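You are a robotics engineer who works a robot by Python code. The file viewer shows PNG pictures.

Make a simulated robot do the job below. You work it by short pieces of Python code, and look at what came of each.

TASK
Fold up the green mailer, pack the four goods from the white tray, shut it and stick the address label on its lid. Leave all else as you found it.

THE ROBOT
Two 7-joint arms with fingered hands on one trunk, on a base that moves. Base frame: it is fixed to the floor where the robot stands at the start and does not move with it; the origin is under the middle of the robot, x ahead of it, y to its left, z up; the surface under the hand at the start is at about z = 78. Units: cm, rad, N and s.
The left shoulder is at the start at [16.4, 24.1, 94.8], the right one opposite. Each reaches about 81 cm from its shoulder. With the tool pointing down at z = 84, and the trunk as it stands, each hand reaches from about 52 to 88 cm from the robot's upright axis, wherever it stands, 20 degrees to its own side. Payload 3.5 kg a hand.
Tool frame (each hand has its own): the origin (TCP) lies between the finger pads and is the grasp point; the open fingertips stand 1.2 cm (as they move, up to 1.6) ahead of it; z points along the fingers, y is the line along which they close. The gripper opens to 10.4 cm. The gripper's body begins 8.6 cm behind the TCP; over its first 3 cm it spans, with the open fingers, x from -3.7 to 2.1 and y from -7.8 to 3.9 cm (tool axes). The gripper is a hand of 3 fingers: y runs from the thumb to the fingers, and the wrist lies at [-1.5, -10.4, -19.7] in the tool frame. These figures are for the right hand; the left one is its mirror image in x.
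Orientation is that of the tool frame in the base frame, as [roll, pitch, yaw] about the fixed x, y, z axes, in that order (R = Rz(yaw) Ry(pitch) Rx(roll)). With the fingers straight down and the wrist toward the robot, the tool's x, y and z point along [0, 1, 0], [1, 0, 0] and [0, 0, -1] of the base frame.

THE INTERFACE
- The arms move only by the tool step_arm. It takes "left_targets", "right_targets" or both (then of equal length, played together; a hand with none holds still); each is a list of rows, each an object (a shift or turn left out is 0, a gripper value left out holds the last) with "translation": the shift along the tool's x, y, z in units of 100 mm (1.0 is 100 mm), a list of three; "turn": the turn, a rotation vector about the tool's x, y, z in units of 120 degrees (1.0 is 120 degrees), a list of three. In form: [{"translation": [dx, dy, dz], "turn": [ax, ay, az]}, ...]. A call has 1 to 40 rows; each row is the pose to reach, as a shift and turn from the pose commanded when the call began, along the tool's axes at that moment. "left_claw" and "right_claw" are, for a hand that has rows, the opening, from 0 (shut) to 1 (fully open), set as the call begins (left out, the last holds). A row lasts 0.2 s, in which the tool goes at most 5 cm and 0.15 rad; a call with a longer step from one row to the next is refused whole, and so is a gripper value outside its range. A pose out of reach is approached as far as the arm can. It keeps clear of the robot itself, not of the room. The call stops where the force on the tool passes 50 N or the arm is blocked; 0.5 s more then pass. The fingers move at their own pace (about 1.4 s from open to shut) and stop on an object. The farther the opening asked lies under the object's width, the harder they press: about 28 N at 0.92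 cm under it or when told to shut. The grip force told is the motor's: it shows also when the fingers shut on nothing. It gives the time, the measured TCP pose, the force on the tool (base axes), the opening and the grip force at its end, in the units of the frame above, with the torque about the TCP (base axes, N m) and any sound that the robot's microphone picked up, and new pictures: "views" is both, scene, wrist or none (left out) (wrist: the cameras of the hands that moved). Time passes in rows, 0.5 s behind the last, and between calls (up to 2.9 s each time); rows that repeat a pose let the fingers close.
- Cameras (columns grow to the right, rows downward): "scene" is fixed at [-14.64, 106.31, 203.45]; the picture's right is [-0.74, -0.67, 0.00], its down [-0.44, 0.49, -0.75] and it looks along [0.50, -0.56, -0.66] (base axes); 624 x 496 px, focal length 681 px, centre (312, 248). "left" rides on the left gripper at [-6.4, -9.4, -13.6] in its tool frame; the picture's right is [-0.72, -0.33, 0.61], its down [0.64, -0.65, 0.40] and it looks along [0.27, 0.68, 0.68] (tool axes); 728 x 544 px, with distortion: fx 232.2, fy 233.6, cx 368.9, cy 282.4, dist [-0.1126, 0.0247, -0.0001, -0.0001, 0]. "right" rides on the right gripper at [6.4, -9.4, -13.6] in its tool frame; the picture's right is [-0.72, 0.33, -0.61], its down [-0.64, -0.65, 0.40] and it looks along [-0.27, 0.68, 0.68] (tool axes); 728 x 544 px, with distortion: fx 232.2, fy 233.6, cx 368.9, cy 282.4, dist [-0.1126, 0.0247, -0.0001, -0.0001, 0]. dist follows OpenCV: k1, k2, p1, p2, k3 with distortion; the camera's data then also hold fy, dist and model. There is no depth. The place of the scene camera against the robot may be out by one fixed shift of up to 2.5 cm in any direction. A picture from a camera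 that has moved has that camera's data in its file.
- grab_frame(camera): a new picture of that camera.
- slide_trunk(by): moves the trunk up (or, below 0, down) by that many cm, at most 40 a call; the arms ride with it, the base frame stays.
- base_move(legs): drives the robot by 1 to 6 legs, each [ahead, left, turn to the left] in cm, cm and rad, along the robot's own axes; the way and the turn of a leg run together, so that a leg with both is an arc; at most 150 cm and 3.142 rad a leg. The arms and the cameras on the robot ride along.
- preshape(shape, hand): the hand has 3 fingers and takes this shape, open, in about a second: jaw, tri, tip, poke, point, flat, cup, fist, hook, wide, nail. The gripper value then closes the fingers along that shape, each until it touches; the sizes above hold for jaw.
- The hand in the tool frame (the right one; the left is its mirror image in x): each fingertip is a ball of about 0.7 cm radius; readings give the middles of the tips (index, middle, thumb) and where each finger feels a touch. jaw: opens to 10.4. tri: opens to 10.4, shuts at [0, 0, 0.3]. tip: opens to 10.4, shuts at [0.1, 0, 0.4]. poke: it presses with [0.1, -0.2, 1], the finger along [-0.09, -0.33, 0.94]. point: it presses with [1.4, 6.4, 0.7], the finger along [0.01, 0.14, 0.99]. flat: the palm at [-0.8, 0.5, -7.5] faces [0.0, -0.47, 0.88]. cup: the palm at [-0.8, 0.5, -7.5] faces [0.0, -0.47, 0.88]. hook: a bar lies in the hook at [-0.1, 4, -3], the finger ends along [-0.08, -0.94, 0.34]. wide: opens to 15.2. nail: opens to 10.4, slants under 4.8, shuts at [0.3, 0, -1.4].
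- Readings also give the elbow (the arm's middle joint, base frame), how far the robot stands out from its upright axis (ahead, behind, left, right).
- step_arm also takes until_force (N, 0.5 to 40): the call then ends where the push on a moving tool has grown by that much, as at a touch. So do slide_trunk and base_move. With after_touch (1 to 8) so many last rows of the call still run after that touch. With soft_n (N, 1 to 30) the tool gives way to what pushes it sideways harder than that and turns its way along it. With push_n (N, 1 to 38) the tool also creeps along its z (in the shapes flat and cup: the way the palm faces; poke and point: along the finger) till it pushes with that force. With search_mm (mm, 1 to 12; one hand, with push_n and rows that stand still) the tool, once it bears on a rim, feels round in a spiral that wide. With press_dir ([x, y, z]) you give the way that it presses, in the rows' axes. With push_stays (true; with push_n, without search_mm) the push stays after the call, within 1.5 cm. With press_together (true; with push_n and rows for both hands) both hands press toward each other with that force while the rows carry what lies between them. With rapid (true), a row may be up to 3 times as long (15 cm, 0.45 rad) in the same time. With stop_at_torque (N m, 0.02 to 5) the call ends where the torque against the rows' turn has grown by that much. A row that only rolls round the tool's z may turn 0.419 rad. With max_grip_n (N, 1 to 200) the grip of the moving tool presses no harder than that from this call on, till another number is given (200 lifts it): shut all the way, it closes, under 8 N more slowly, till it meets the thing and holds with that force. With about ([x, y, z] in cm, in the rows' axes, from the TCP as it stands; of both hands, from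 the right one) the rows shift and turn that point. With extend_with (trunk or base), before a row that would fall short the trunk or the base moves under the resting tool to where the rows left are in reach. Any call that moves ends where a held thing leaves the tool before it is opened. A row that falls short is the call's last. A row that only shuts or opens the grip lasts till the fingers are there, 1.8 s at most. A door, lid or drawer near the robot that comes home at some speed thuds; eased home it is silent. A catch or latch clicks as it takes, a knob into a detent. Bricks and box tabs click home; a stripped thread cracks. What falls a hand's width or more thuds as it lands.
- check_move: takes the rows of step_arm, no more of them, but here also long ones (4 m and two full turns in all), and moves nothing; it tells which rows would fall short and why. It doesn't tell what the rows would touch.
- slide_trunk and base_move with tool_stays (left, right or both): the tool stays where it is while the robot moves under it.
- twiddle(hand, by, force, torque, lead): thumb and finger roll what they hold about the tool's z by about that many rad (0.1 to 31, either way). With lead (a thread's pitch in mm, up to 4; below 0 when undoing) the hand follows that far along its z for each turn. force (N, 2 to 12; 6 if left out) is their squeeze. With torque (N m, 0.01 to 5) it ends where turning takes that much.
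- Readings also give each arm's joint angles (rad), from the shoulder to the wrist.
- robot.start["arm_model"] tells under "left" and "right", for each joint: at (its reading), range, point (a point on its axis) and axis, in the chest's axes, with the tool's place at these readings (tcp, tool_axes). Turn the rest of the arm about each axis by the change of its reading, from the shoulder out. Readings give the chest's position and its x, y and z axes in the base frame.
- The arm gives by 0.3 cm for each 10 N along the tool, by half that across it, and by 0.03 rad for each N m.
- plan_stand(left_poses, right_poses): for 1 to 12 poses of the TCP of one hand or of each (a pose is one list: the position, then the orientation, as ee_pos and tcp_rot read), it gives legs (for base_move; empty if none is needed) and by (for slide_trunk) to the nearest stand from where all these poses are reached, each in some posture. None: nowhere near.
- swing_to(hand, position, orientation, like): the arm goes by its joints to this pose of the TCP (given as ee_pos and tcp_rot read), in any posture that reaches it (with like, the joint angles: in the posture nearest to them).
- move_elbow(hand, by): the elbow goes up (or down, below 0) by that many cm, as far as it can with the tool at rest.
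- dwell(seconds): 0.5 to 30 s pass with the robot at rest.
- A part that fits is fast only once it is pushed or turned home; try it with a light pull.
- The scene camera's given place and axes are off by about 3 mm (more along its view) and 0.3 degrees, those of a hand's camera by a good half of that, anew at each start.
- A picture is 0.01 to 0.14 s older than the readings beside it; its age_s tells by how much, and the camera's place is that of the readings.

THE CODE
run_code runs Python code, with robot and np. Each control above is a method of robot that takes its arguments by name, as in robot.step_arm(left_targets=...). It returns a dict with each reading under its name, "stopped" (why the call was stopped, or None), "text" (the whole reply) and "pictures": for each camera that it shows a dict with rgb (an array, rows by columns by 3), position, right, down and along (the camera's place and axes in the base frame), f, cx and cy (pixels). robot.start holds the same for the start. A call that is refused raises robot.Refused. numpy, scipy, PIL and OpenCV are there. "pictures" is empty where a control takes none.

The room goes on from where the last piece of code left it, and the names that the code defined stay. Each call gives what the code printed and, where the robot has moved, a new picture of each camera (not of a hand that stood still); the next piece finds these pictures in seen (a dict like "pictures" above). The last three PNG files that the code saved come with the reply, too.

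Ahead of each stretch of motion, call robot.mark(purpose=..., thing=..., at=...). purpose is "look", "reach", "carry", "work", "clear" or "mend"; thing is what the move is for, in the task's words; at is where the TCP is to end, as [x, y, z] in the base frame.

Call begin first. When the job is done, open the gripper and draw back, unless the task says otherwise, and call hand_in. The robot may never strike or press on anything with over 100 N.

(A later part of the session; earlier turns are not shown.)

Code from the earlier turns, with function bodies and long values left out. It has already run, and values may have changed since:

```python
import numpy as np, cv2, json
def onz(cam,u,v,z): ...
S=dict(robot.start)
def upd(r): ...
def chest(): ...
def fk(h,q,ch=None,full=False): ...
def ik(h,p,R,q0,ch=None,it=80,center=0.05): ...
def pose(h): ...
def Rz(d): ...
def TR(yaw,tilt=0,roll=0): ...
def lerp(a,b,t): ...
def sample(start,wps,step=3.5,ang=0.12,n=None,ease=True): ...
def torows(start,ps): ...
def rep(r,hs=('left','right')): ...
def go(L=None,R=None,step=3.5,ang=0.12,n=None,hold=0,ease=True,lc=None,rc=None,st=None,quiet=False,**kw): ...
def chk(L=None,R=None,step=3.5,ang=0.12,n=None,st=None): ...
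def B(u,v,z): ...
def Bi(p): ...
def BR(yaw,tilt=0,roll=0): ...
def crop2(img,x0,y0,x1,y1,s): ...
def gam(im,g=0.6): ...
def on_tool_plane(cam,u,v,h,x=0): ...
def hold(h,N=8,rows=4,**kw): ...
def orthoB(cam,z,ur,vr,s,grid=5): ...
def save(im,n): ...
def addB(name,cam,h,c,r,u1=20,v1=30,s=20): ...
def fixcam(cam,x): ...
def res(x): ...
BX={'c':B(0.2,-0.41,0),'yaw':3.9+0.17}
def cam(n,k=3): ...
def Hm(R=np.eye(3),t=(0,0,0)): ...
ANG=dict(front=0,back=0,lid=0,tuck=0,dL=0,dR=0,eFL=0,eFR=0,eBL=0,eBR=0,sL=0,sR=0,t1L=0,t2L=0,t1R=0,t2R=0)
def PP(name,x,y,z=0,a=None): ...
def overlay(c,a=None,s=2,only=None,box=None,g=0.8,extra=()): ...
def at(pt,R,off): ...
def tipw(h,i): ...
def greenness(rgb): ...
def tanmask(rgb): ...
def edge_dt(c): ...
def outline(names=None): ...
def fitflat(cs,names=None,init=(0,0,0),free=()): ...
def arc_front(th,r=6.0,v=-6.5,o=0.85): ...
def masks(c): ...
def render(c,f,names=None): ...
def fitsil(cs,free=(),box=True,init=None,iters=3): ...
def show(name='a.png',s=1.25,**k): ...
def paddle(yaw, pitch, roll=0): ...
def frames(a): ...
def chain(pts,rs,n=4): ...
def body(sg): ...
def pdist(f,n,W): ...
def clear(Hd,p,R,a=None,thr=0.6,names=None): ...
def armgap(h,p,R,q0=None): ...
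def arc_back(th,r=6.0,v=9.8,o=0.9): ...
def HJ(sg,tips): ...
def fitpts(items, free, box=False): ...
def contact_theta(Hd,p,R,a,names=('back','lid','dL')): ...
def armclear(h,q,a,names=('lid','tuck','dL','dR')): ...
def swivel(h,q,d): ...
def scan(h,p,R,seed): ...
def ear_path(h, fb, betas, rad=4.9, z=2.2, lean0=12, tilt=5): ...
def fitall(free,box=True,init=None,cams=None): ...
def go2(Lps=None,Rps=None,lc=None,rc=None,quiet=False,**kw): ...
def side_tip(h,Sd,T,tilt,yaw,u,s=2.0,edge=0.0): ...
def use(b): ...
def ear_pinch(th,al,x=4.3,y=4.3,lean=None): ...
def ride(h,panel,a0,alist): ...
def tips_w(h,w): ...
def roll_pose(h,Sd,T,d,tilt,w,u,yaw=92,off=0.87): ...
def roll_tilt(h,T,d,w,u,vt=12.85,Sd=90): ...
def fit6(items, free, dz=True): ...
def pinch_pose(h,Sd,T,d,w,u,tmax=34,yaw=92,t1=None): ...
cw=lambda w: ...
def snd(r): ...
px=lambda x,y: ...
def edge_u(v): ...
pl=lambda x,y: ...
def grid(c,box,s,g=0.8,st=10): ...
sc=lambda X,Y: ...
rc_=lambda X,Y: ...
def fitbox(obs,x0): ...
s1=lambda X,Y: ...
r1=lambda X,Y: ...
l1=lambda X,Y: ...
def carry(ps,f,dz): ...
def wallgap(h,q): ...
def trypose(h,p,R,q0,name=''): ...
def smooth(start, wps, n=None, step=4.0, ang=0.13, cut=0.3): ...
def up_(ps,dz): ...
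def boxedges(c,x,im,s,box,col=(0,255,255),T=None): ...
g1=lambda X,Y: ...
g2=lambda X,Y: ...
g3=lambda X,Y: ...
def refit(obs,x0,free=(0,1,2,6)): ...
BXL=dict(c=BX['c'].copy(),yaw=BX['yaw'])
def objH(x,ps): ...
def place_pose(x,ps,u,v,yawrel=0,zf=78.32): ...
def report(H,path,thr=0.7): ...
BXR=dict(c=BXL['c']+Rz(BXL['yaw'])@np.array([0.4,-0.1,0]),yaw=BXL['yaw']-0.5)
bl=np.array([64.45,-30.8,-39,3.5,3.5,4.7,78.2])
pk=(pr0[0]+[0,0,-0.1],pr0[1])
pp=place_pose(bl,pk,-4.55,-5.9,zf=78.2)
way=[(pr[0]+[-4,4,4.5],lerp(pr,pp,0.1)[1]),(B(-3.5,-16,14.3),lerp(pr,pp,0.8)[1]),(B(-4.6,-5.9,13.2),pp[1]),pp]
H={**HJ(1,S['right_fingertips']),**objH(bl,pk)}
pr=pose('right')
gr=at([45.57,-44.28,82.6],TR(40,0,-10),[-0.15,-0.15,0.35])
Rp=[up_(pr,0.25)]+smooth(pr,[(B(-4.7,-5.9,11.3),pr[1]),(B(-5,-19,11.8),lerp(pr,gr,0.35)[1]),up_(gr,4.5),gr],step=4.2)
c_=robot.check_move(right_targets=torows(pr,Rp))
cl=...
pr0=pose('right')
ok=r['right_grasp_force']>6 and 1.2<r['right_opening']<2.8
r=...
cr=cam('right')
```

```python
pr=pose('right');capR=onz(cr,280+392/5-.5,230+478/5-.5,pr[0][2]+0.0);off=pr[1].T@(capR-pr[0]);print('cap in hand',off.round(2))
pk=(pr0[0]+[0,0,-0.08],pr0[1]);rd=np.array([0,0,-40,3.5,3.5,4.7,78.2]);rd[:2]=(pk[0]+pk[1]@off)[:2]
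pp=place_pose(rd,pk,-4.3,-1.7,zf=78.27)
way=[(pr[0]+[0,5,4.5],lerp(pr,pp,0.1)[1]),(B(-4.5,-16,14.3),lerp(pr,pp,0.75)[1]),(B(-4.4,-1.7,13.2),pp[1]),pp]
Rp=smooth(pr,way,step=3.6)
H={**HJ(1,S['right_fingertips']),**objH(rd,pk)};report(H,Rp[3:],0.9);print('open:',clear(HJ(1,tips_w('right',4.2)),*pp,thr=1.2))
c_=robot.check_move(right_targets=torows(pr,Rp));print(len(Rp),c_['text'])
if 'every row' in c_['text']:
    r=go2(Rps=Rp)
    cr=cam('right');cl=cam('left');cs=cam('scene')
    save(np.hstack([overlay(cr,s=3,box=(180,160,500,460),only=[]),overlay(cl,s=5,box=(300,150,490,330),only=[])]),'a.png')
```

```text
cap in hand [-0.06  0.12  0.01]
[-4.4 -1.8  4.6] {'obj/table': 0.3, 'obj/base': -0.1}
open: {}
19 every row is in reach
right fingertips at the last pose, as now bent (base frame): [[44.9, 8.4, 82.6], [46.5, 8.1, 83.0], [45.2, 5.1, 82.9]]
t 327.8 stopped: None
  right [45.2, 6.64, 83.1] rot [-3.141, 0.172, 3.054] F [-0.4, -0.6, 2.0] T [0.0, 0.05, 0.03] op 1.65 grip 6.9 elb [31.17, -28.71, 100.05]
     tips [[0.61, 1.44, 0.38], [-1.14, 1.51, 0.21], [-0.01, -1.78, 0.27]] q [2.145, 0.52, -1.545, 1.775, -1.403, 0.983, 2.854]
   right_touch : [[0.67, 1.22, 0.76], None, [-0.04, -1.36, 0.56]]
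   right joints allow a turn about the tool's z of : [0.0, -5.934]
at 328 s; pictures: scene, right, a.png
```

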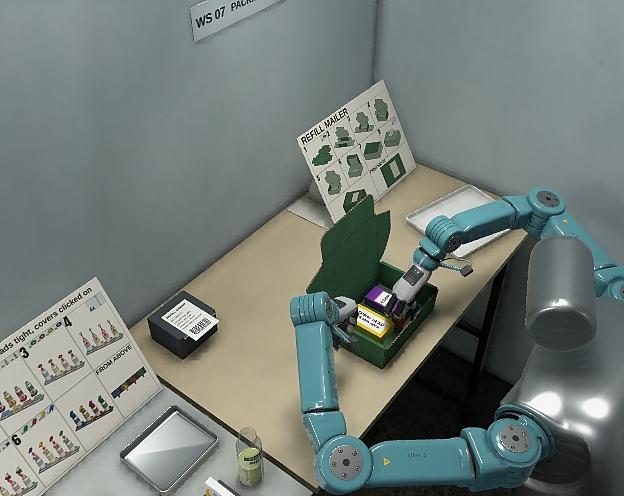

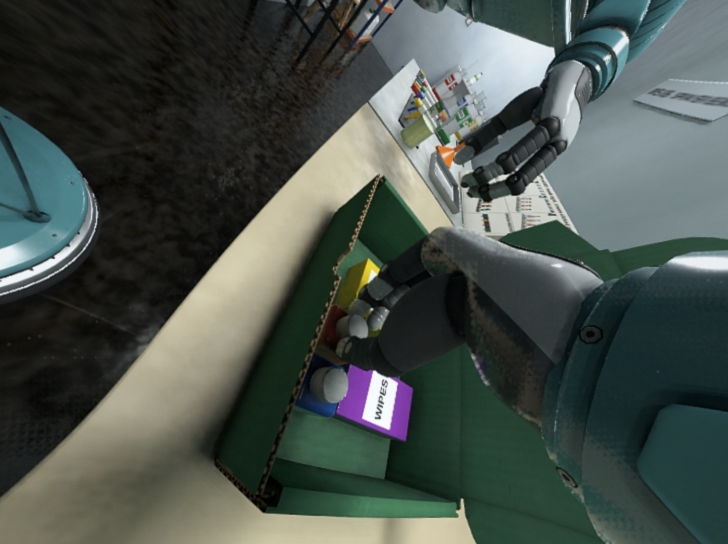

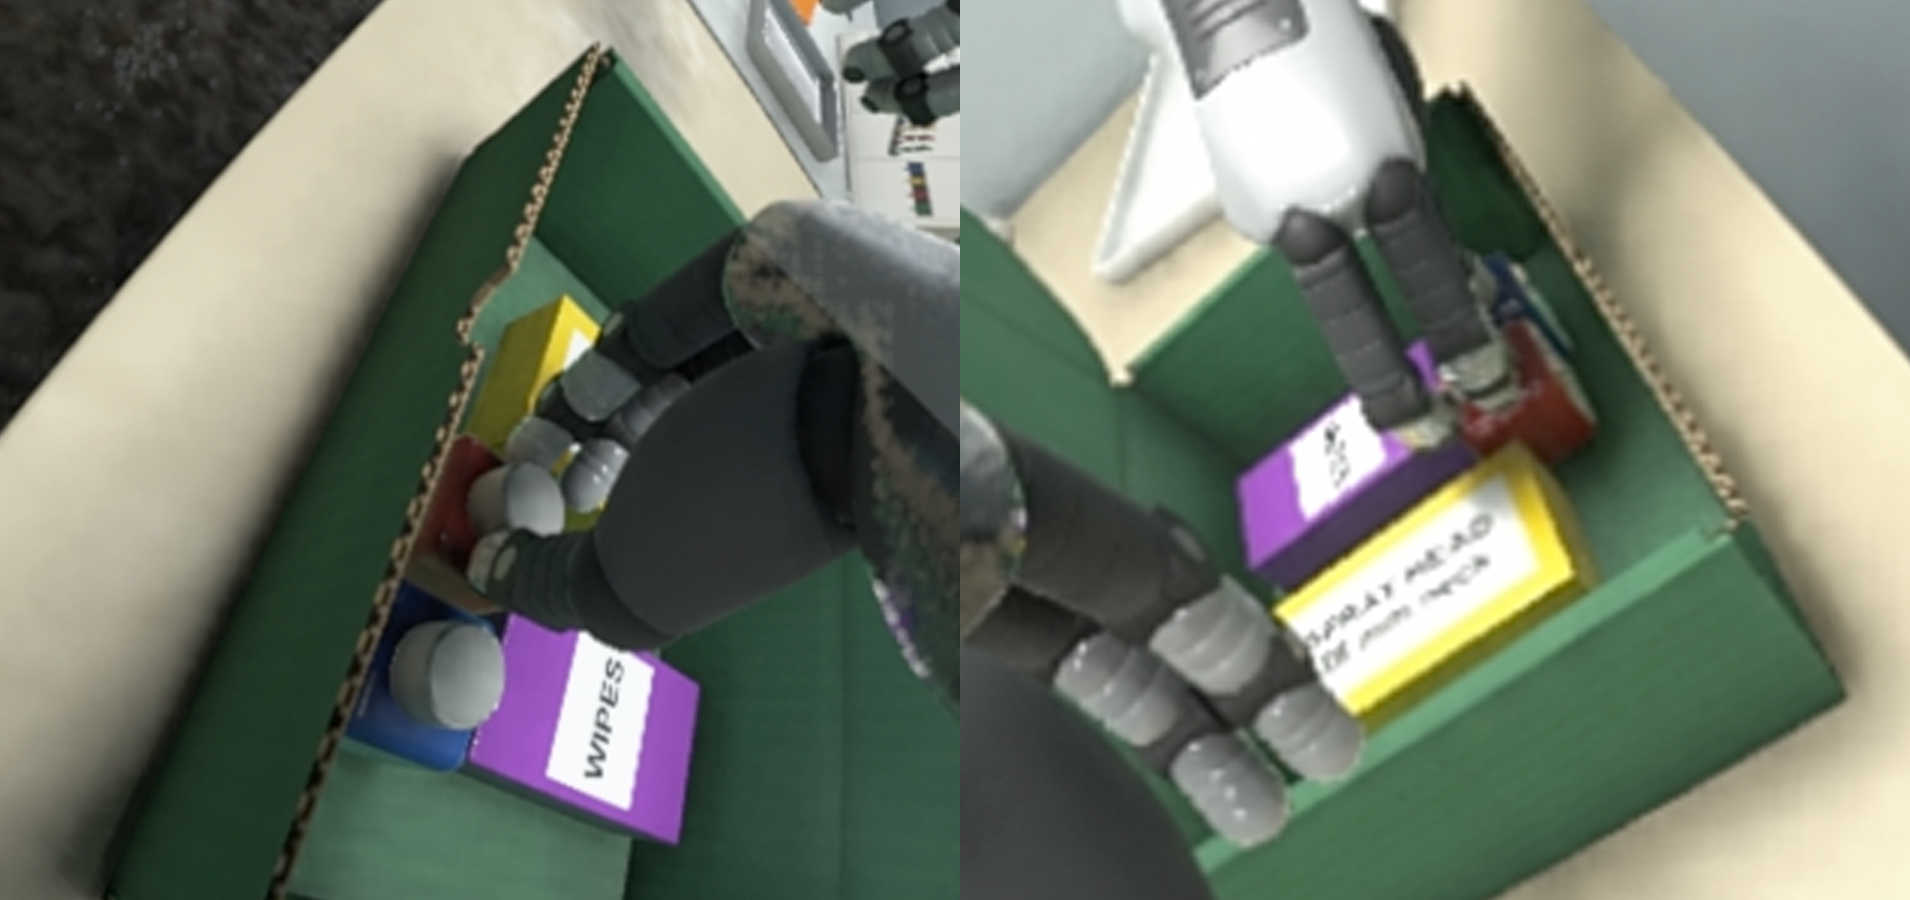

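```python
use(BXL);ANG.update(front=86,back=84.5,lid=0.5,tuck=0,dL=0,dR=0)
def flap_pose(h,al,L,lam,lean,xt=5.2,y=10.5,back=None,w=None):
    sd='L' if h=='left' else 'R';sg=1 if h=='left' else -1
    a={'lid':L,'d'+sd:al,'back':back or ANG['back']};F=frames({**ANG,**a})['d'+sd]
    ex,n=F[:3,0],F[:3,2];ey=-sg*F[:3,1]            # across the flap, inner normal, up along the crease
    th=(F@np.array([xt,-sg*y,-0.85,1]))[:3]
    l=np.radians(lam);ty=n*np.cos(l)-ex*np.sin(l);out=ex*np.cos(l)+n*np.sin(l)
    tz=-ey*np.cos(np.radians(lean))-out*np.sin(np.radians(lean))
    R=np.array([np.cross(ty,tz),ty,tz]).T
    wc=(1.65+1.1*np.sin(abs(l)))/np.cos(l)
    return (th+ty*wc/2-tz*0.3,R),a,wc
def chest_at(dx,dy=0):
    cp,cR=chest();return cp+[dx,dy,0],cR
seq=[(0,0,45,0),(18,0,28,3),(35,2,27,10),(52,4,25,18),(70,6,15,26),(91,8,0,30),(91,25,0,30),(91,40,0,28),(91,53,0,26)]
for dx in(0,7):
  for h,seed in(('left',S['left_joint angles']),('right',S['right_joint angles']),('right',[2.05,0.9,-1.2,1.6,2.0,-1.3,-0.5])):
    print('base',dx,h);q=np.array(seed)
    for al,L,lam,lean in seq:
        (p,R),a,wc=flap_pose(h,al,L,lam,lean)
        q,ep,er,m=ik(h,p,R,q,ch=chest_at(dx),center=0.02,it=70);pts=fk(h,q,chest_at(dx),True)[2]
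        c_=clear(HJ(1 if h=='right' else -1,tips_w(h,wc)),p,R,{**a,'tuck':60},thr=0.6) if (dx==0 and h=='left') else ''
        print('  ',al,L,'err %.1f %.2f m %.2f'%(ep,er,m),q.round(2),'wr',pts[5].round(0),'el',pts[3].round(0),c_)
```

```text
base 0 left
   0 0 err 3.3 0.25 m 0.04 [ 2.26  0.24 -1.29  0.46  2.12 -1.97 -1.63] wr [ 59.  33. 115.] el [ 33.  36. 105.] {'middle/tuck': -0.4, 'middle/dL': -0.1, 'thumb/dL': 0.0}
   18 0 err 2.2 0.20 m 0.04 [ 2.27  0.25 -1.34  0.46  2.17 -1.97 -1.65] wr [ 59.  33. 115.] el [ 33.  36. 105.] {'middle/tuck': 0.4, 'middle/dL': -0.1, 'thumb/dL': 0.0}
   35 2 err 0.0 0.00 m 0.12 [ 2.24  0.34 -1.21  0.64  2.08 -1.89 -1.41] wr [ 57.  35. 116.] el [ 32.  39. 104.] {'palm/tuck': 0.5, 'middle/tuck': -0.2, 'middle/dL': -0.1, 'thumb/dL': 0.0}
   52 4 err 0.0 0.00 m 0.47 [ 2.14  0.62 -1.12  1.29  1.95 -1.53 -0.98] wr [ 50.  34. 116.] el [ 30.  47. 101.] {'palm/tuck': -0.2, 'middle/tuck': -0.5, 'middle/dL': -0.1, 'thumb/dL': 0.0}
   70 6 err 0.0 0.00 m 0.66 [ 2.1   0.73 -1.09  1.63  1.75 -1.35 -0.74] wr [ 44.  32. 115.] el [ 28.  50. 100.] {'palm/tuck': 0.3, 'index/dL': 0.3, 'middle/tuck': 0.4, 'middle/dL': -0.0, 'thumb/dL': 0.0}
   91 8 err 0.0 0.00 m 0.70 [ 2.09  0.74 -1.1   1.81  1.56 -1.28 -0.52] wr [ 40.  29. 114.] el [28. 50. 99.] {'index/dL': -0.1, 'middle/dL': -0.1, 'thumb/dL': 0.0}
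   91 25 err 0.0 0.00 m 0.30 [ 1.99  0.88 -1.11  2.21  1.2  -1.14 -0.34] wr [ 33.  29. 108.] el [26. 53. 97.] {'index/dL': -0.1, 'middle/dL': -0.1, 'thumb/dL': 0.0}
   91 40 err 0.0 0.00 m 0.06 [ 1.85  0.95 -1.15  2.46  0.79 -1.11 -0.21] wr [ 28.  28. 102.] el [24. 55. 94.] {'palm/tuck': 0.4, 'index/dL': -0.1, 'middle/dL': -0.1, 'thumb/dL': 0.0}
   91 53 err 3.1 0.08 m 0.00 [ 1.65  0.98 -1.2   2.51  0.35 -1.1  -0.17] wr [28. 28. 96.] el [23. 55. 90.] {'palm/tuck': 0.1, 'index/dL': -0.1, 'middle/tuck': 0.4, 'middle/dL': -0.1, 'thumb/dL': 0.0}
base 0 right
   0 0 err 5.7 0.37 m 0.06 [ 2.3   0.09 -1.39  0.33 -0.96  1.94  1.34] wr [ 59. -13. 115.] el [ 33. -16. 105.] 
   18 0 err 4.3 0.33 m 0.06 [ 2.3   0.1  -1.38  0.33 -0.96  1.95  1.32] wr [ 59. -14. 116.] el [ 33. -17. 106.] 
   35 2 err 2.2 0.07 m 0.07 [ 2.3   0.13 -1.34  0.33 -0.98  1.94  1.46] wr [ 59. -15. 116.] el [ 33. -18. 106.] 
   52 4 err 0.0 0.00 m 0.45 [ 2.28  0.41 -1.38  0.92 -0.96  1.56  1.8 ] wr [ 55. -16. 116.] el [ 31. -26. 104.] 
   70 6 err 0.0 0.00 m 0.71 [ 2.25  0.61 -1.36  1.38 -1.11  1.26  2.06] wr [ 48. -15. 115.] el [ 29. -31. 103.] 
   91 8 err 0.0 0.00 m 0.70 [ 2.24  0.67 -1.34  1.61 -1.31  1.11  2.3 ] wr [ 44. -13. 114.] el [ 28. -33. 103.] 
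   91 25 err 0.0 0.00 m 0.47 [ 2.06  0.85 -1.24  2.04 -1.72  0.94  2.49] wr [ 37. -14. 108.] el [ 26. -37.  98.] 
   91 40 err 0.0 0.00 m 0.22 [ 1.64  0.88 -0.93  2.3  -2.14  0.97  2.53] wr [ 32. -14. 102.] el [ 24. -38.  90.] 
   91 53 err 0.0 0.00 m 0.08 [ 1.1   0.7  -0.54  2.43 -2.42  1.05  2.25] wr [ 30. -14.  96.] el [ 21. -35.  79.] 
base 0 right
   0 0 err 5.8 0.36 m 0.05 [ 2.26  0.13 -1.25  0.42  2.07 -1.96 -1.75] wr [ 58. -13. 115.] el [ 33. -18. 105.] 
   18 0 err 4.5 0.32 m 0.05 [ 2.27  0.14 -1.25  0.42  2.08 -1.96 -1.76] wr [ 58. -14. 115.] el [ 33. -18. 105.] 
   35 2 err 2.5 0.06 m 0.05 [ 2.26  0.16 -1.17  0.42  2.01 -1.96 -1.63] wr [ 58. -15. 116.] el [ 33. -19. 105.] 
   52 4 err 0.0 0.00 m 0.34 [ 2.17  0.38 -1.1   0.92  1.96 -1.66 -1.28] wr [ 55. -16. 116.] el [ 32. -25. 102.] 
   70 6 err 0.0 0.00 m 0.59 [ 2.08  0.56 -1.06  1.38  1.82 -1.41 -1.02] wr [ 48. -15. 115.] el [ 31. -30. 100.] 
   91 8 err 0.0 0.00 m 0.72 [ 2.05  0.61 -1.06  1.61  1.66 -1.29 -0.81] wr [ 44. -13. 114.] el [ 30. -32.  99.] 
   91 25 err 0.0 0.00 m 0.47 [ 1.91  0.8  -1.04  2.04  1.37 -1.06 -0.68] wr [ 37. -14. 108.] el [ 27. -36.  95.] 
   91 40 err 0.0 0.00 m 0.21 [ 1.75  0.92 -1.05  2.3   1.   -0.9  -0.56] wr [ 32. -14. 102.] el [ 24. -39.  92.] 
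   91 53 err 0.0 0.00 m 0.08 [ 1.52  0.98 -1.05  2.43  0.58 -0.79 -0.48] wr [ 30. -14.  96.] el [ 21. -40.  88.] 
base 7 left
   0 0 err 5.7 0.29 m 0.00 [ 2.34  0.07 -1.67  0.11  2.42 -2.01 -1.79] wr [ 66.  32. 116.] el [ 40.  31. 106.] 
   18 0 err 21.5 0.86 m 0.00 [ 2.26 -0.4  -1.71  0.03  2.2  -2.01 -2.48] wr [ 62.   8. 110.] el [ 37.  17. 103.] 
   35 2 err 27.3 1.48 m 0.00 [ 1.99 -0.4  -1.81  0.03  2.05 -2.01 -3.  ] wr [64.  8. 96.] el [38. 17. 95.] 
   52 4 err 116.7 1.99 m 0.00 [-1.15 -0.4  -2.01  0.03  1.66 -0.57 -3.  ] wr [-42.   9.  95.] el [-15.  18.  96.] 
   70 6 err 20.5 1.91 m 0.00 [ 2.51 -0.4  -1.56  0.03  2.04 -2.01 -3.  ] wr [ 57.   8. 122.] el [ 34.  17. 109.] 
   91 8 err 38.5 2.25 m 0.00 [ 1.58 -0.4  -1.96  0.03  1.6  -2.01 -3.  ] wr [60.  8. 74.] el [36. 17. 84.] 
   91 25 err 90.8 2.83 m 0.00 [-0.6  -0.4  -1.96  0.03  1.57 -2.01 -3.  ] wr [-34.   9.  67.] el [-12.  18.  82.] 
   91 40 err 78.5 1.73 m 0.00 [-1.15 -0.4  -2.57  0.03 -0.39  2.01 -2.83] wr [-42.   9.  96.] el [-16.  19.  98.] 
   91 53 err 100.5 1.66 m 0.00 [-1.02 -0.4  -0.93  0.03 -0.73  0.56 -3.  ] wr [-41.   9.  87.] el [-15.  18.  90.] 
base 7 right
   0 0 err 2.5 0.33 m 0.04 [ 2.32  0.07 -1.47  0.33 -0.88  1.97  1.35] wr [ 65. -12. 116.] el [ 39. -16. 106.] 
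   18 0 err 2.7 0.26 m 0.02 [ 2.33  0.09 -1.55  0.33 -0.79  1.98  1.32] wr [ 65. -13. 116.] el [ 39. -16. 106.] 
   35 2 err 0.0 0.00 m 0.22 [ 2.35  0.38 -1.56  0.86 -0.7   1.79  1.66] wr [ 62. -15. 116.] el [ 38. -25. 106.] 
   52 4 err 0.0 0.00 m 0.61 [ 2.34  0.64 -1.46  1.4  -0.87  1.4   2.01] wr [ 55. -16. 116.] el [ 35. -32. 105.] 
   70 6 err 0.0 0.00 m 0.65 [ 2.31  0.77 -1.38  1.73 -1.11  1.18  2.26] wr [ 48. -15. 115.] el [ 33. -35. 104.] 
   91 8 err 0.0 0.00 m 0.49 [ 2.29  0.8  -1.34  1.92 -1.33  1.09  2.51] wr [ 44. -13. 114.] el [ 33. -36. 103.] 
   91 25 err 0.0 0.00 m 0.21 [ 2.06  0.93 -1.15  2.31 -1.78  1.02  2.7 ] wr [ 37. -14. 108.] el [ 31. -39.  98.] 
   91 40 err 1.7 0.05 m 0.00 [ 1.54  0.9  -0.78  2.51 -2.18  1.15  2.67] wr [ 33. -14. 102.] el [ 30. -39.  89.] 
   91 53 err 7.6 0.20 m 0.00 [ 0.95  0.7  -0.44  2.51 -2.48  1.22  2.33] wr [ 34. -15.  94.] el [ 25. -35.  76.] 
base 7 right
   0 0 err 2.2 0.28 m 0.03 [ 2.29  0.13 -1.38  0.46  2.21 -1.98 -1.72] wr [ 65. -12. 115.] el [ 40. -18. 105.] 
   18 0 err 1.8 0.21 m 0.01 [ 2.31  0.15 -1.48  0.46  2.31 -2.   -1.75] wr [ 65. -13. 115.] el [ 39. -18. 106.] 
   35 2 err 0.0 0.00 m 0.13 [ 2.23  0.36 -1.25  0.86  2.21 -1.88 -1.39] wr [ 62. -15. 116.] el [ 39. -25. 104.] 
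   52 4 err 0.0 0.00 m 0.46 [ 2.14  0.6  -1.12  1.4   2.05 -1.55 -1.03] wr [ 55. -16. 116.] el [ 37. -31. 101.] 
   70 6 err 0.0 0.00 m 0.65 [ 2.08  0.71 -1.06  1.73  1.86 -1.36 -0.81] wr [ 48. -15. 115.] el [ 35. -34.  99.] 
   91 8 err 0.0 0.00 m 0.60 [ 2.07  0.74 -1.05  1.92  1.68 -1.27 -0.59] wr [ 44. -13. 114.] el [ 35. -35.  99.] 
   91 25 err 0.0 0.00 m 0.21 [ 1.96  0.9  -1.04  2.31  1.35 -1.09 -0.46] wr [ 37. -14. 108.] el [ 31. -39.  96.] 
   91 40 err 1.8 0.05 m 0.00 [ 1.79  1.01 -1.06  2.51  0.94 -0.99 -0.34] wr [ 33. -14. 102.] el [ 29. -41.  93.] 
   91 53 err 8.6 0.20 m 0.00 [ 1.54  1.1  -1.09  2.51  0.46 -0.9  -0.28] wr [ 35. -16.  95.] el [ 26. -42.  90.]
at 328 s; pictures: none, as the robot has not moved
```

```python
def flap_pose(h,al,L,beta,psi=10,xc=4.6,y=10.8,back=None):
    sd='L' if h=='left' else 'R';sg=1 if h=='left' else -1
    a={'lid':L,'d'+sd:al,'back':back or ANG['back']};F=frames({**ANG,**a})['d'+sd]
    c=(F@np.array([xc,-sg*y,0,1]))[:3];b=np.radians(beta);s_=np.radians(psi)
    ty=Rz(BX['yaw'])@np.array([np.cos(b),sg*np.sin(b),0]);tz=Rz(BX['yaw'])@np.array([np.sin(b)*np.cos(s_),-sg*np.cos(b)*np.cos(s_),-np.sin(s_)])
    R=np.array([np.cross(ty,tz),ty,tz]).T;wc=1.65/abs(ty@F[:3,2])
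    return at(c,R,[0.15*sg,0,0.32]),a,wc
seq=[(0,3,32),(20,3,46),(40,4,57),(60,6,62),(91,9,64),(91,25,64),(91,40,64),(91,53,64)]
for dx in(0,-6):
  for h,seed in(('left',S['left_joint angles']),('right',[1.8,0.9,-1.2,1.9,2.0,-0.8,-0.5]),('right',[1.8,0.9,-1.2,1.9,0,0.5,-1.5])):
    print('base',dx,h);q=np.array(seed)
    for al,L,be in seq:
        (p,R),a,wc=flap_pose(h,al,L,be)
        q,ep,er,m=ik(h,p,R,q,ch=chest_at(dx),center=0.02,it=70);pts=fk(h,q,chest_at(dx),True)[2]
        c_=clear(HJ(1 if h=='right' else -1,tips_w(h,wc)),p,R,{**a,'tuck':62},thr=0.8) if (dx==0 and h=='left') else ''
        print('  ',al,L,'err %.1f %.2f m %.2f'%(ep,er,m),q.round(2),'wr',pts[5].round(0),'el',pts[3].round(0),c_)
```

```text
base 0 left
   0 3 err 0.0 0.00 m 0.33 [ 1.35  0.94 -0.69  2.18  0.44 -0.99  2.33] wr [36. 35. 98.] el [22. 55. 86.] {'index/dL': 0.0, 'middle/dL': -0.1, 'thumb/dL': 0.0}
   20 3 err 0.0 0.00 m 0.21 [ 1.19  0.58 -0.5   2.31  0.11 -1.47  2.19] wr [33. 29. 99.] el [25. 47. 79.] {'index/dL': 0.0, 'middle/dL': -0.1, 'thumb/dL': 0.0}
   40 4 err 0.0 0.00 m 0.17 [ 1.11  0.21 -0.45  2.34 -0.31 -1.68  1.94] wr [31. 24. 99.] el [26. 37. 74.] {'index/dL': -0.0, 'middle/dL': -0.1, 'thumb/dL': 0.0}
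   60 6 err 0.0 0.00 m 0.17 [ 1.03 -0.04 -0.44  2.34 -0.6  -1.67  1.77] wr [30. 20. 98.] el [24. 29. 73.] {'index/dL': -0.0, 'middle/dL': -0.1, 'thumb/dL': 0.0}
   91 9 err 0.0 0.00 m 0.20 [ 1.   -0.14 -0.52  2.31 -0.76 -1.66  1.77] wr [29. 17. 98.] el [23. 26. 72.] {'index/dL': -0.1, 'middle/dL': 0.0, 'thumb/dL': -0.1}
   91 25 err 0.0 0.00 m 0.12 [ 0.89 -0.16 -0.58  2.4  -0.84 -1.65  1.75] wr [26. 17. 96.] el [20. 25. 70.] {'index/dL': -0.1, 'middle/dL': 0.0, 'thumb/dL': -0.1}
   91 40 err 0.0 0.00 m 0.06 [ 0.77 -0.15 -0.64  2.45 -0.91 -1.6   1.78] wr [24. 17. 94.] el [17. 26. 69.] {'index/dL': -0.1, 'middle/dL': 0.0, 'thumb/dL': -0.2}
   91 53 err 0.0 0.00 m 0.04 [ 0.65 -0.12 -0.68  2.48 -0.96 -1.53  1.83] wr [23. 17. 92.] el [14. 26. 67.] {'index/dL': -0.1, 'middle/dL': 0.0, 'thumb/dL': -0.1}
base 0 right
   0 3 err 0.0 0.00 m 0.00 [ 2.76  0.74 -2.51  1.94  2.86  0.48  0.72] wr [ 41. -19.  98.] el [ 22. -36. 110.] 
   20 3 err 10.3 0.38 m 0.00 [ 2.93  0.54 -2.57  2.19  2.86  0.91  0.76] wr [ 35. -12. 100.] el [ 21. -30. 116.] 
   40 4 err 8.7 0.40 m 0.00 [ 1.55  0.69 -0.98  2.28  2.86  1.51 -0.56] wr [32. -9. 98.] el [ 27. -34.  87.] 
   60 6 err 0.0 0.00 m 0.08 [ 1.04 -0.06 -0.37  2.25  2.78  1.52 -1.42] wr [32. -6. 98.] el [ 24. -14.  73.] 
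   91 9 err 0.0 0.00 m 0.23 [ 1.01 -0.15 -0.44  2.26  2.63  1.53 -1.42] wr [31. -3. 98.] el [ 23. -11.  72.] 
   91 25 err 0.0 0.00 m 0.15 [ 0.91 -0.13 -0.49  2.36  2.59  1.54 -1.42] wr [28. -3. 96.] el [ 21. -11.  71.] 
   91 40 err 0.0 0.00 m 0.08 [ 0.8  -0.09 -0.54  2.43  2.55  1.51 -1.39] wr [26. -4. 94.] el [ 18. -12.  69.] 
   91 53 err 0.0 0.00 m 0.05 [ 0.71 -0.04 -0.58  2.46  2.51  1.46 -1.33] wr [25. -4. 92.] el [ 15. -14.  67.] 
base 0 right
   0 3 err 0.0 0.00 m 0.18 [ 2.68  0.81 -2.38  1.94 -0.15 -0.46 -2.63] wr [ 41. -19.  98.] el [ 22. -37. 108.] 
   20 3 err 0.0 0.00 m 0.11 [ 2.62  0.8  -2.24  2.13  0.19 -0.9  -2.89] wr [ 37. -14.  99.] el [ 23. -36. 108.] 
   40 4 err 0.0 0.00 m 0.12 [ 2.59  0.69 -2.15  2.22  0.32 -1.27 -2.89] wr [34. -9. 99.] el [ 25. -34. 108.] 
   60 6 err 0.0 0.00 m 0.18 [ 2.59  0.59 -2.12  2.25  0.41 -1.46 -2.83] wr [32. -6. 98.] el [ 26. -31. 109.] 
   91 9 err 0.0 0.00 m 0.25 [ 2.6   0.47 -2.11  2.26  0.49 -1.57 -2.75] wr [31. -3. 98.] el [ 27. -28. 111.] 
   91 25 err 0.0 0.00 m 0.15 [ 2.59  0.46 -2.14  2.36  0.47 -1.67 -2.67] wr [28. -3. 96.] el [ 28. -28. 110.] 
   91 40 err 0.0 0.00 m 0.08 [ 2.56  0.42 -2.19  2.43  0.43 -1.75 -2.58] wr [26. -4. 94.] el [ 29. -27. 110.] 
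   91 53 err 0.0 0.00 m 0.05 [ 2.52  0.37 -2.24  2.46  0.39 -1.82 -2.5 ] wr [25. -4. 92.] el [ 30. -25. 109.] 
base -6 left
   0 3 err 0.0 0.00 m 0.59 [ 1.43  0.81 -0.73  1.92  0.47 -0.89  2.2 ] wr [36. 35. 98.] el [19. 52. 86.] 
   20 3 err 0.0 0.00 m 0.45 [ 1.26  0.51 -0.51  2.06  0.1  -1.31  2.14] wr [33. 29. 99.] el [20. 45. 79.] 
   40 4 err 0.0 0.00 m 0.41 [ 1.18  0.21 -0.44  2.11 -0.27 -1.51  1.99] wr [31. 24. 99.] el [21. 37. 76.] 
   60 6 err 0.0 0.00 m 0.40 [ 1.13  0.02 -0.42  2.11 -0.51 -1.55  1.89] wr [30. 20. 98.] el [20. 31. 74.] 
   91 9 err 0.0 0.00 m 0.32 [ 1.11 -0.08 -0.48  2.09 -0.65 -1.57  1.89] wr [29. 17. 98.] el [20. 28. 74.] 
   91 25 err 0.0 0.00 m 0.31 [ 1.   -0.09 -0.51  2.19 -0.71 -1.57  1.87] wr [26. 17. 96.] el [17. 27. 72.] 
   91 40 err 0.0 0.00 m 0.26 [ 0.89 -0.09 -0.55  2.26 -0.77 -1.54  1.89] wr [24. 17. 94.] el [14. 27. 70.] 
   91 53 err 0.0 0.00 m 0.23 [ 0.79 -0.08 -0.57  2.29 -0.82 -1.49  1.92] wr [23. 17. 92.] el [12. 28. 69.] 
base -6 right
   0 3 err 0.0 0.00 m 0.11 [ 2.61  0.65 -2.42  1.66  2.75  0.35  0.84] wr [ 41. -19.  98.] el [ 19. -33. 109.] 
   20 3 err 9.2 0.32 m 0.00 [ 2.83  0.44 -2.57  1.91  2.86  0.76  0.84] wr [ 36. -12. 100.] el [ 18. -28. 115.] 
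   40 4 err 8.9 0.44 m 0.00 [ 1.74  0.69 -1.18  2.05  2.86  1.33 -0.44] wr [32. -9. 98.] el [ 22. -34.  91.] 
   60 6 err 0.0 0.00 m 0.04 [ 1.12 -0.06 -0.32  2.01  2.83  1.36 -1.39] wr [32. -6. 98.] el [ 20. -14.  75.] 
   91 9 err 0.0 0.00 m 0.17 [ 1.1  -0.14 -0.37  2.03  2.69  1.39 -1.37] wr [31. -3. 98.] el [ 19. -11.  74.] 
   91 25 err 0.0 0.00 m 0.20 [ 1.   -0.11 -0.41  2.14  2.67  1.41 -1.36] wr [28. -3. 96.] el [ 17. -12.  72.] 
   91 40 err 0.0 0.00 m 0.22 [ 0.9  -0.07 -0.45  2.22  2.64  1.4  -1.33] wr [26. -4. 94.] el [ 15. -13.  70.] 
   91 53 err 0.0 0.00 m 0.25 [ 0.82 -0.03 -0.49  2.26  2.61  1.36 -1.28] wr [25. -4. 92.] el [ 12. -14.  69.] 
base -6 right
   0 3 err 0.0 0.00 m 0.20 [ 2.58  0.68 -2.36  1.66 -0.32 -0.34 -2.4 ] wr [ 41. -19.  98.] el [ 19. -34. 108.] 
   20 3 err 0.0 0.00 m 0.21 [ 2.6   0.66 -2.3   1.87  0.15 -0.74 -2.79] wr [ 37. -14.  99.] el [ 19. -33. 109.] 
   40 4 err 0.0 0.00 m 0.14 [ 2.57  0.6  -2.2   1.97  0.32 -1.09 -2.86] wr [34. -9. 99.] el [ 21. -32. 109.] 
   60 6 err 0.0 0.00 m 0.16 [ 2.56  0.53 -2.16  2.01  0.39 -1.28 -2.84] wr [32. -6. 98.] el [ 21. -30. 109.] 
   91 9 err 0.0 0.00 m 0.20 [ 2.56  0.44 -2.14  2.03  0.45 -1.39 -2.8 ] wr [31. -3. 98.] el [ 22. -27. 110.] 
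   91 25 err 0.0 0.00 m 0.25 [ 2.54  0.46 -2.15  2.15  0.41 -1.49 -2.75] wr [28. -3. 96.] el [ 23. -28. 109.] 
   91 40 err 0.0 0.00 m 0.29 [ 2.5   0.46 -2.18  2.22  0.36 -1.57 -2.69] wr [26. -4. 94.] el [ 23. -28. 108.] 
   91 53 err 0.0 0.00 m 0.26 [ 2.45  0.44 -2.21  2.26  0.31 -1.64 -2.65] wr [25. -4. 92.] el [ 24. -27. 107.]
at 328 s; pictures: none, as the robot has not moved
```

```python
WS=8.0
def sweep_pose(h,al,Labs,xs,yaw=27,tilt=38,y=9.5,back=None,edge=True):
    # edge=True: the flap's free edge bears on the index finger's side, xs cm (level) behind its tip; else the tip is on the face at x=xs
    sd='L' if h=='left' else 'R';sg=1 if h=='left' else -1;bk=back or ANG['back']
    a={'lid':Labs+90-bk,'d'+sd:al,'back':bk};F=frames({**ANG,**a})['d'+sd];R=BR(-sg*yaw,tilt)
    tip=np.array(tips_w(h,WS)[0])
    if edge:
        E=(F@np.array([6.4,-sg*y,0,1]))[:3];hd=Rz(BX['yaw']-sg*yaw)[:,0];side=-sg*R[:,0]
        return at(E+hd*xs-side*0.95-np.array([0,0,xs*0.9]),R,tip),a
    return at((F@np.array([xs,-sg*y,-0.85,1]))[:3],R,tip),a
def tuck_pose(h,tau,Labs,lam,d=5.2,v=0,yaw=0,back=None):
    bk=back or ANG['back'];a={'lid':Labs+90-bk,'tuck':tau,'back':bk};sg=1 if h=='left' else -1
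    return at(PP('tuck',d,v,0,a),BR(yaw,Labs+tau+lam),[0.15*sg,0,0.32]),a
ANG['tuck']=60
sq=[(0,-4,2.0,9.5,True),(15,3,2.0,9.5,True),(35,5,2.0,9.8,True),(55,5,2.4,10.5,True),(75,5,3.4,10.8,False),(95,5,2.6,11.3,False),(95,25,2.6,11.3,False),(95,45,2.6,11.3,False),(95,62,2.6,11.3,False)]
for h,seed in(('left',S['left_joint angles']),('right',[2.2,0.5,-1.3,1.6,-1.5,1.2,-2.0])):
    q=np.array(seed);print(h)
    for al,La,xs,y,e in sq:
        (p,R),a=sweep_pose(h,al,La,xs,y=y,edge=e)
        q,ep,er,m=ik(h,p,R,q,center=0.02,it=70);pts=fk(h,q,None,True)[2]
        print('  ',al,La,'err %.1f %.2f m %.2f'%(ep,er,m),q.round(2),'wr',pts[5].round(0),'el',pts[3].round(0),clear(HJ(1 if h=='right' else -1,tips_w(h,WS)),p,R,a,thr=0.8))
ANG['tuck']=0
for h,seed in(('left',S['left_joint angles']),('right',[2.2,0.5,-1.3,1.6,-1.5,1.2,-2.0])):
    q=np.array(seed);print(h,'tuck')
    for tau,La,lam in[(0,-5,27),(8,3,27),(20,6,25),(35,6,16),(55,6,2),(80,5,-14),(106,4,-31)]:
        (p,R),a=tuck_pose(h,tau,La,lam)
        q,ep,er,m=ik(h,p,R,q,center=0.02,it=70);pts=fk(h,q,None,True)[2]
        print('  ',tau,'err %.1f %.2f m %.2f'%(ep,er,m),q.round(2),'wr',pts[5].round(0),'el',pts[3].round(0),clear(HJ(1 if h=='right' else -1,tips_w(h,1.65/np.cos(np.radians(lam)))),p,R,a,thr=0.8))
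```

```text
left
   0 -4 err 0.0 0.00 m 0.41 [ 1.78  1.14 -1.17  2.1   0.74 -0.76  0.88] wr [ 37.  38. 100.] el [19. 58. 94.] {'index/dL': -0.3}
   15 3 err 0.0 0.00 m 0.30 [ 1.73  1.19 -1.11  2.22  0.71 -0.81  0.94] wr [ 35.  37. 100.] el [18. 59. 93.] {'index/dL': -0.2}
   35 5 err 0.0 0.00 m 0.20 [ 1.7   1.2  -1.06  2.31  0.67 -0.89  0.99] wr [ 32.  36. 100.] el [18. 59. 93.] {'index/dL': -0.2}
   55 5 err 0.0 0.00 m 0.15 [ 1.69  1.15 -1.04  2.36  0.64 -0.98  1.03] wr [ 31.  34. 100.] el [19. 58. 93.] {'index/dL': -0.1}
   75 5 err 0.0 0.00 m 0.16 [ 1.76  1.06 -1.01  2.35  0.71 -1.09  1.02] wr [ 31.  32. 103.] el [21. 57. 93.] {'index/dL': -0.0}
   95 5 err 0.0 0.00 m 0.19 [ 1.78  1.01 -1.01  2.33  0.7  -1.12  1.02] wr [ 32.  31. 104.] el [23. 56. 93.] {'index/dL': -0.0}
   95 25 err 0.0 0.00 m 0.03 [ 1.73  1.06 -1.02  2.48  0.63 -1.18  1.11] wr [ 28.  31. 102.] el [21. 57. 93.] {'index/tuck': 0.6, 'index/dL': -0.0}
   95 45 err 3.6 0.09 m 0.00 [ 1.64  1.1  -1.04  2.51  0.51 -1.21  1.19] wr [28. 32. 99.] el [20. 58. 92.] {'index/lid': -0.0, 'index/tuck': 0.5, 'index/dL': -0.1}
   95 62 err 6.6 0.16 m 0.00 [ 1.52  1.14 -1.08  2.51  0.34 -1.2   1.24] wr [28. 32. 95.] el [19. 58. 90.] {'index/lid': -0.1, 'index/dL': -0.1}
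right
   0 -4 err 0.0 0.00 m 0.50 [ 2.06  1.   -1.52  1.84 -2.11  0.45 -2.5 ] wr [ 43. -22. 100.] el [ 22. -40.  97.] {'index/dR': -0.3}
   15 3 err 0.0 0.00 m 0.55 [ 2.05  1.07 -1.5   1.96 -2.2   0.49 -2.41] wr [ 40. -22. 100.] el [ 21. -41.  97.] {'index/dR': -0.2}
   35 5 err 0.0 0.00 m 0.44 [ 2.    1.11 -1.43  2.07 -2.27  0.56 -2.33] wr [ 38. -21. 100.] el [ 20. -42.  96.] {'index/dR': -0.2}
   55 5 err 0.0 0.00 m 0.38 [ 1.95  1.09 -1.36  2.14 -2.33  0.64 -2.27] wr [ 36. -19. 100.] el [ 20. -42.  96.] {'index/dR': -0.1}
   75 5 err 0.0 0.00 m 0.37 [ 2.01  1.04 -1.33  2.15 -2.28  0.72 -2.26] wr [ 36. -18. 103.] el [ 22. -41.  97.] {'index/dR': -0.0}
   95 5 err 0.0 0.00 m 0.38 [ 2.02  1.   -1.33  2.13 -2.29  0.75 -2.24] wr [ 36. -17. 104.] el [ 22. -40.  97.] {'index/dR': -0.0}
   95 25 err 0.0 0.00 m 0.22 [ 1.93  1.07 -1.27  2.29 -2.38  0.8  -2.16] wr [ 33. -17. 102.] el [ 21. -42.  95.] {'index/tuck': 0.6, 'index/dR': -0.0}
   95 45 err 0.0 0.00 m 0.10 [ 1.75  1.13 -1.18  2.41 -2.5   0.83 -2.11] wr [ 30. -17.  99.] el [ 19. -42.  93.] {'index/lid': -0.0, 'index/tuck': 0.5, 'index/dR': -0.1}
   95 62 err 0.0 0.00 m 0.04 [ 1.52  1.14 -1.06  2.47 -2.62  0.84 -2.12] wr [ 29. -17.  95.] el [ 18. -43.  90.] {'index/lid': -0.1, 'index/dR': -0.1}
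left tuck
   0 err 0.0 0.00 m 0.45 [ 2.46  0.13 -1.4   1.24  0.99 -1.55  1.14] wr [ 42.  10. 121.] el [ 31.  33. 110.] {'index/tuck': -0.0, 'middle/tuck': -0.0, 'thumb/tuck': 0.0}
   8 err 0.0 0.00 m 0.35 [ 2.44  0.23 -1.43  1.67  0.73 -1.66  1.4 ] wr [ 35.   9. 115.] el [ 31.  36. 109.] {'index/tuck': -0.0, 'middle/tuck': -0.0, 'thumb/tuck': 0.0}
   20 err 0.0 0.00 m 0.24 [ 2.39  0.25 -1.49  1.89  0.46 -1.77  1.53] wr [ 32.   9. 110.] el [ 32.  36. 108.] {'index/tuck': -0.0, 'middle/tuck': -0.0, 'thumb/tuck': 0.0}
   35 err 0.0 0.00 m 0.16 [ 2.32  0.25 -1.5   1.98  0.3  -1.85  1.55] wr [ 30.   8. 107.] el [ 33.  36. 106.] {'index/tuck': -0.0, 'middle/tuck': -0.0, 'thumb/tuck': 0.0}
   55 err 0.0 0.00 m 0.07 [ 2.19  0.23 -1.49  2.06  0.05 -1.93  1.49] wr [ 29.   8. 103.] el [ 34.  36. 102.] {'index/tuck': -0.0, 'middle/tuck': -0.0, 'thumb/tuck': 0.0}
   80 err 0.0 0.00 m 0.13 [ 1.84  0.2  -1.36  2.1  -0.44 -1.88  1.22] wr [29.  8. 98.] el [34. 35. 92.] {'index/tuck': -0.1, 'middle/tuck': -0.1, 'thumb/tuck': -0.0}
   106 err 0.0 0.00 m 0.43 [ 1.46  0.16 -1.2   2.06 -0.87 -1.58  1.06] wr [30.  8. 93.] el [31. 34. 81.] {'index/tuck': -0.1, 'middle/tuck': -0.1, 'thumb/tuck': -0.2}
right tuck
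   0 err 0.0 0.00 m 0.44 [ 2.53  0.09 -1.52  1.18 -1.97  1.32 -2.09] wr [ 42.   7. 121.] el [ 30. -16. 111.] {'index/tuck': -0.0, 'middle/tuck': -0.0, 'thumb/tuck': 0.0}
   8 err 0.0 0.00 m 0.42 [ 2.54  0.24 -1.57  1.66 -2.29  1.37 -1.72] wr [ 35.   6. 115.] el [ 29. -21. 111.] {'index/tuck': -0.0, 'middle/tuck': -0.0, 'thumb/tuck': 0.0}
   20 err 0.0 0.00 m 0.30 [ 2.56  0.28 -1.67  1.9  -2.56  1.46 -1.46] wr [ 32.   6. 110.] el [ 29. -22. 112.] {'index/tuck': -0.0, 'middle/tuck': -0.0, 'thumb/tuck': 0.0}
   35 err 0.0 0.00 m 0.18 [ 2.59  0.27 -1.76  2.   -2.68  1.52 -1.33] wr [ 30.   6. 107.] el [ 29. -22. 112.] {'index/tuck': -0.0, 'middle/tuck': -0.0, 'thumb/tuck': 0.0}
   55 err 0.0 0.00 m 0.07 [ 2.64  0.23 -1.9   2.09 -2.79  1.61 -1.16] wr [ 29.   6. 103.] el [ 28. -21. 113.] {'index/tuck': -0.0, 'middle/tuck': -0.0, 'thumb/tuck': 0.0}
   80 err 0.0 0.00 m 0.00 [ 2.75  0.08 -2.15  2.13 -2.86  1.72 -0.85] wr [29.  6. 98.] el [ 27. -16. 115.] {'index/tuck': -0.1, 'middle/tuck': -0.1, 'thumb/tuck': -0.0}
   106 err 0.0 0.00 m 0.00 [ 2.79 -0.14 -2.38  2.08 -2.86  1.84 -0.56] wr [30.  6. 93.] el [ 26. -10. 115.] {'index/tuck': -0.1, 'middle/tuck': -0.1, 'thumb/tuck': -0.2}
at 328 s; pictures: none, as the robot has not moved
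```

```python
ANG['tuck']=60
sq=[(0,-4,2.0,9.5,True,26,38),(15,3,2.0,9.5,True,26,38),(35,5,2.0,9.8,True,28,37),(55,5,2.3,10.5,True,33,35),(75,5,3.4,10.8,False,40,32),(96,5,2.6,11.3,False,46,29),(96,25,2.6,11.3,False,48,28),(96,45,2.6,11.3,False,48,26),(96,60,2.6,11.3,False,48,24)]
def tuckpush_pose(h,tau,Labs,d=4.3,yl=12.6,v=0,back=88,yaw=0):
    a={'lid':Labs+90-back,'tuck':tau,'back':back,'dL':91,'dR':91};sg=1 if h=='left' else -1
    th=PP('tuck',d,v,-0.85,a);fi=PP('lid',yl,v,-0.85,a);w_=np.linalg.norm(fi-th);dl=Rz(BX['yaw']).T@(fi-th)
    tl=np.degrees(np.arctan2(dl[2],dl[0]));return at((th+fi)/2,BR(yaw,tl),[0,0,0.32]),a,w_,tl
for h,seed in(('left',S['left_joint angles']),('right',[2.2,0.5,-1.3,1.6,-1.5,1.2,-2.0])):
    q=np.array(seed);print(h)
    for al,La,xs,y,e,yw,tl in sq:
        (p,R),a=sweep_pose(h,al,La,xs,y=y,edge=e,yaw=yw,tilt=tl)
        q,ep,er,m=ik(h,p,R,q,center=0.02,it=70);pts=fk(h,q,None,True)[2]
        print('  ',al,La,'err %.1f %.2f m %.2f'%(ep,er,m),q.round(2),'wr',pts[5].round(0),'el',pts[3].round(0),clear(HJ(1 if h=='right' else -1,tips_w(h,WS)),p,R,a,thr=0.8))
    for tau,La,yl in[(60,52,11),(80,58,10),(102,62,9),(100,70,9)]:
        (p,R),a,w_,tl=tuckpush_pose(h,tau,La,yl=yl)
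        q,ep,er,m=ik(h,p,R,q,center=0.02,it=70);pts=fk(h,q,None,True)[2]
        print('  push',tau,La,'w %.1f tilt %.0f'%(w_,tl),'err %.1f %.2f m %.2f'%(ep,er,m),q.round(2),'wr',pts[5].round(0),clear(HJ(1 if h=='right' else -1,tips_w(h,w_)),p,R,a,thr=0.8))
ANG['tuck']=0
```

```text
left
   0 -4 err 0.0 0.00 m 0.40 [ 1.78  1.14 -1.17  2.11  0.71 -0.78  0.91] wr [ 37.  37. 100.] el [20. 58. 94.] {'index/dL': -0.2}
   15 3 err 0.0 0.00 m 0.29 [ 1.73  1.18 -1.11  2.23  0.68 -0.84  0.96] wr [ 34.  37. 100.] el [18. 59. 93.] {'index/dL': -0.2}
   35 5 err 0.0 0.00 m 0.22 [ 1.72  1.2  -1.07  2.29  0.73 -0.87  0.95] wr [ 33.  36. 101.] el [18. 59. 93.] {'index/dL': -0.2}
   55 5 err 0.0 0.00 m 0.23 [ 1.74  1.17 -1.05  2.29  0.87 -0.86  0.84] wr [ 33.  36. 102.] el [18. 59. 93.] {'index/dL': -0.1}
   75 5 err 0.0 0.00 m 0.34 [ 1.83  1.12 -1.02  2.17  1.17 -0.88  0.59] wr [ 35.  37. 105.] el [20. 58. 95.] {'index/dL': -0.0}
   96 5 err 0.0 0.00 m 0.47 [ 1.85  1.05 -1.    2.05  1.37 -0.91  0.36] wr [ 37.  37. 107.] el [22. 57. 95.] {'index/tuck': 0.6, 'index/dL': -0.0}
   96 25 err 0.0 0.00 m 0.34 [ 1.79  1.12 -0.97  2.18  1.37 -0.9   0.39] wr [ 34.  37. 106.] el [20. 58. 94.] {'index/lid': 0.2, 'index/tuck': 0.2, 'index/dL': -0.2}
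   96 45 err 0.0 0.00 m 0.22 [ 1.73  1.18 -0.97  2.3   1.31 -0.89  0.47] wr [ 32.  36. 103.] el [18. 59. 94.] {'index/lid': -0.4, 'index/tuck': 0.3, 'index/dL': -0.4}
   96 60 err 0.0 0.00 m 0.16 [ 1.67  1.2  -0.98  2.35  1.25 -0.89  0.51] wr [ 31.  36. 101.] el [18. 59. 93.] {'index/lid': -0.5, 'index/dL': -0.5, 'middle/lid': 0.7, 'middle/dL': 0.7}
  push 60 52 w 8.4 tilt -8 err 0.0 0.00 m 0.30 [ 2.43  0.23 -1.47  1.6   1.52 -1.71  1.46] wr [ 37.   9. 115.] {'index/lid': -0.1, 'middle/lid': -0.1, 'thumb/tuck': 0.1}
  push 80 58 w 8.6 tilt 3 err 0.0 0.00 m 0.37 [ 2.46  0.26 -1.57  1.83  1.35 -1.64  1.65] wr [ 33.   9. 111.] {'index/lid': -0.1, 'middle/lid': -0.1, 'thumb/tuck': 0.1}
  push 102 62 w 8.2 tilt 12 err 0.0 0.00 m 0.36 [ 2.44  0.26 -1.62  1.95  1.18 -1.65  1.76] wr [ 31.   9. 107.] {'index/lid': -0.1, 'middle/lid': -0.1, 'thumb/tuck': 0.1}
  push 100 70 w 8.3 tilt 19 err 0.0 0.00 m 0.31 [ 2.43  0.23 -1.68  2.06  1.04 -1.7   1.91] wr [ 29.   8. 104.] {'index/lid': -0.1, 'middle/lid': -0.1, 'thumb/tuck': 0.1}
right
   0 -4 err 0.0 0.00 m 0.54 [ 2.04  1.   -1.5   1.85 -2.16  0.48 -2.46] wr [ 43. -21. 100.] el [ 22. -40.  97.] {'index/dR': -0.2}
   15 3 err 0.0 0.00 m 0.54 [ 2.03  1.07 -1.47  1.98 -2.24  0.52 -2.37] wr [ 40. -21. 100.] el [ 21. -41.  97.] {'index/dR': -0.2}
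   35 5 err 0.0 0.00 m 0.46 [ 2.04  1.1  -1.47  2.05 -2.19  0.54 -2.39] wr [ 38. -21. 101.] el [ 20. -42.  97.] {'index/dR': -0.2}
   55 5 err 0.0 0.00 m 0.46 [ 2.12  1.09 -1.52  2.05 -2.    0.52 -2.55] wr [ 38. -21. 102.] el [ 20. -42.  98.] {'index/dR': -0.1}
   75 5 err 0.0 0.00 m 0.07 [ 2.1   1.02 -1.39  1.92 -1.61  0.63 -2.94] wr [ 40. -21. 105.] el [ 22. -41.  98.] {'index/dR': -0.0}
   96 5 err 0.6 0.16 m 0.00 [ 1.82  0.87 -0.95  1.79 -1.55  0.93 -3.  ] wr [ 43. -21. 107.] el [ 25. -38.  94.] {'index/tuck': 0.6, 'index/dR': -0.0}
   96 25 err 0.5 0.14 m 0.00 [ 1.7   0.93 -0.86  1.93 -1.56  0.95 -3.  ] wr [ 40. -22. 106.] el [ 23. -39.  92.] {'index/lid': 0.2, 'index/tuck': 0.2, 'index/dR': -0.2}
   96 45 err 0.3 0.08 m 0.00 [ 1.69  1.03 -0.93  2.06 -1.58  0.89 -3.  ] wr [ 38. -21. 103.] el [ 21. -41.  92.] {'index/lid': -0.4, 'index/tuck': 0.3, 'index/dR': -0.4}
   96 60 err 0.2 0.06 m 0.00 [ 1.72  1.09 -1.04  2.12 -1.6   0.82 -3.  ] wr [ 37. -21. 101.] el [ 20. -42.  93.] {'index/lid': -0.5, 'index/dR': -0.5, 'middle/lid': 0.7, 'middle/dR': 0.7}
  push 60 52 w 8.4 tilt -8 err 0.0 0.00 m 0.40 [ 2.43  0.22 -1.48  1.58 -1.6   1.61 -1.88] wr [ 38.   6. 115.] {'index/lid': -0.1, 'middle/lid': -0.1, 'thumb/tuck': 0.1}
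  push 80 58 w 8.6 tilt 3 err 0.0 0.00 m 0.49 [ 2.45  0.28 -1.56  1.83 -1.8   1.51 -1.67] wr [ 34.   6. 111.] {'index/lid': -0.1, 'middle/lid': -0.1, 'thumb/tuck': 0.1}
  push 102 62 w 8.2 tilt 12 err 0.0 0.00 m 0.52 [ 2.43  0.29 -1.62  1.96 -1.98  1.49 -1.53] wr [ 32.   6. 107.] {'index/lid': -0.1, 'middle/lid': -0.1, 'thumb/tuck': 0.1}
  push 100 70 w 8.3 tilt 19 err 0.0 0.00 m 0.42 [ 2.43  0.28 -1.69  2.09 -2.16  1.52 -1.37] wr [ 29.   5. 104.] {'index/lid': -0.1, 'middle/lid': -0.1, 'thumb/tuck': 0.1}
at 328 s; pictures: none, as the robot has not moved
```

```python
cs=cam('scene');cl=cam('left');cr=cam('right')
save(overlay(cs,s=3,only=[]),'s_all.png')
save(np.hstack([overlay(cl,s=1.3),overlay(cr,s=1.3)]),'lr.png')
save(overlay(cs,s=7,box=(230,170,420,330)),'s_box.png')
print(S['text'])
```

```text
t: 0.0
left_ee_pos: [41.29, 35.64, 106.02]
left_tcp_rot: [3.141, 0.0, 1.571]
left_wrist_force: [-1.3, -0.4, 1.0]
left_ft_torque: [0.01, -0.02, 0.02]
left_opening: 10.36
left_grasp_force: 0.0
left_shape: jaw
left_fingertips: [[-0.58, 5.8, 0.32], [1.07, 5.95, 0.4], [0.02, -5.91, 0.17]]
left_joint angles: [2.897, 1.297, -1.306, 1.984, 1.868, -2.011, 0.766]
left_elbow: [22.62, 52.33, 103.75]
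right_ee_pos: [47.26, 2.37, 98.89]
right_tcp_rot: [3.141, -0.001, 1.571]
right_wrist_force: [0.0, -0.8, 0.2]
right_ft_torque: [0.01, -0.01, -0.02]
right_opening: 10.38
right_grasp_force: 0.1
right_shape: jaw
right_fingertips: [[0.56, 5.77, 0.33], [-1.17, 5.83, 0.4], [0.06, -5.91, 0.23]]
right_joint angles: [2.44, 0.106, -1.145, 1.826, -1.669, 2.007, -1.485]
right_elbow: [43.12, -24.58, 108.86]
trunk travel left (down, up): [-5.0, 70.4]
robot x, y, heading: [-0.03, 0.09, 0.001]
stands out: [54.8, 24.0, 59.1, 31.2]
chest position: [14.61, 0.03, 95.45]
chest axes: [[0.9141, 0.0, -0.4054], [0.0, 1.0, 0.0], [0.4054, 0.0, 0.9141]]
at 328 s; pictures: s_all.png, lr.png, s_box.png
```

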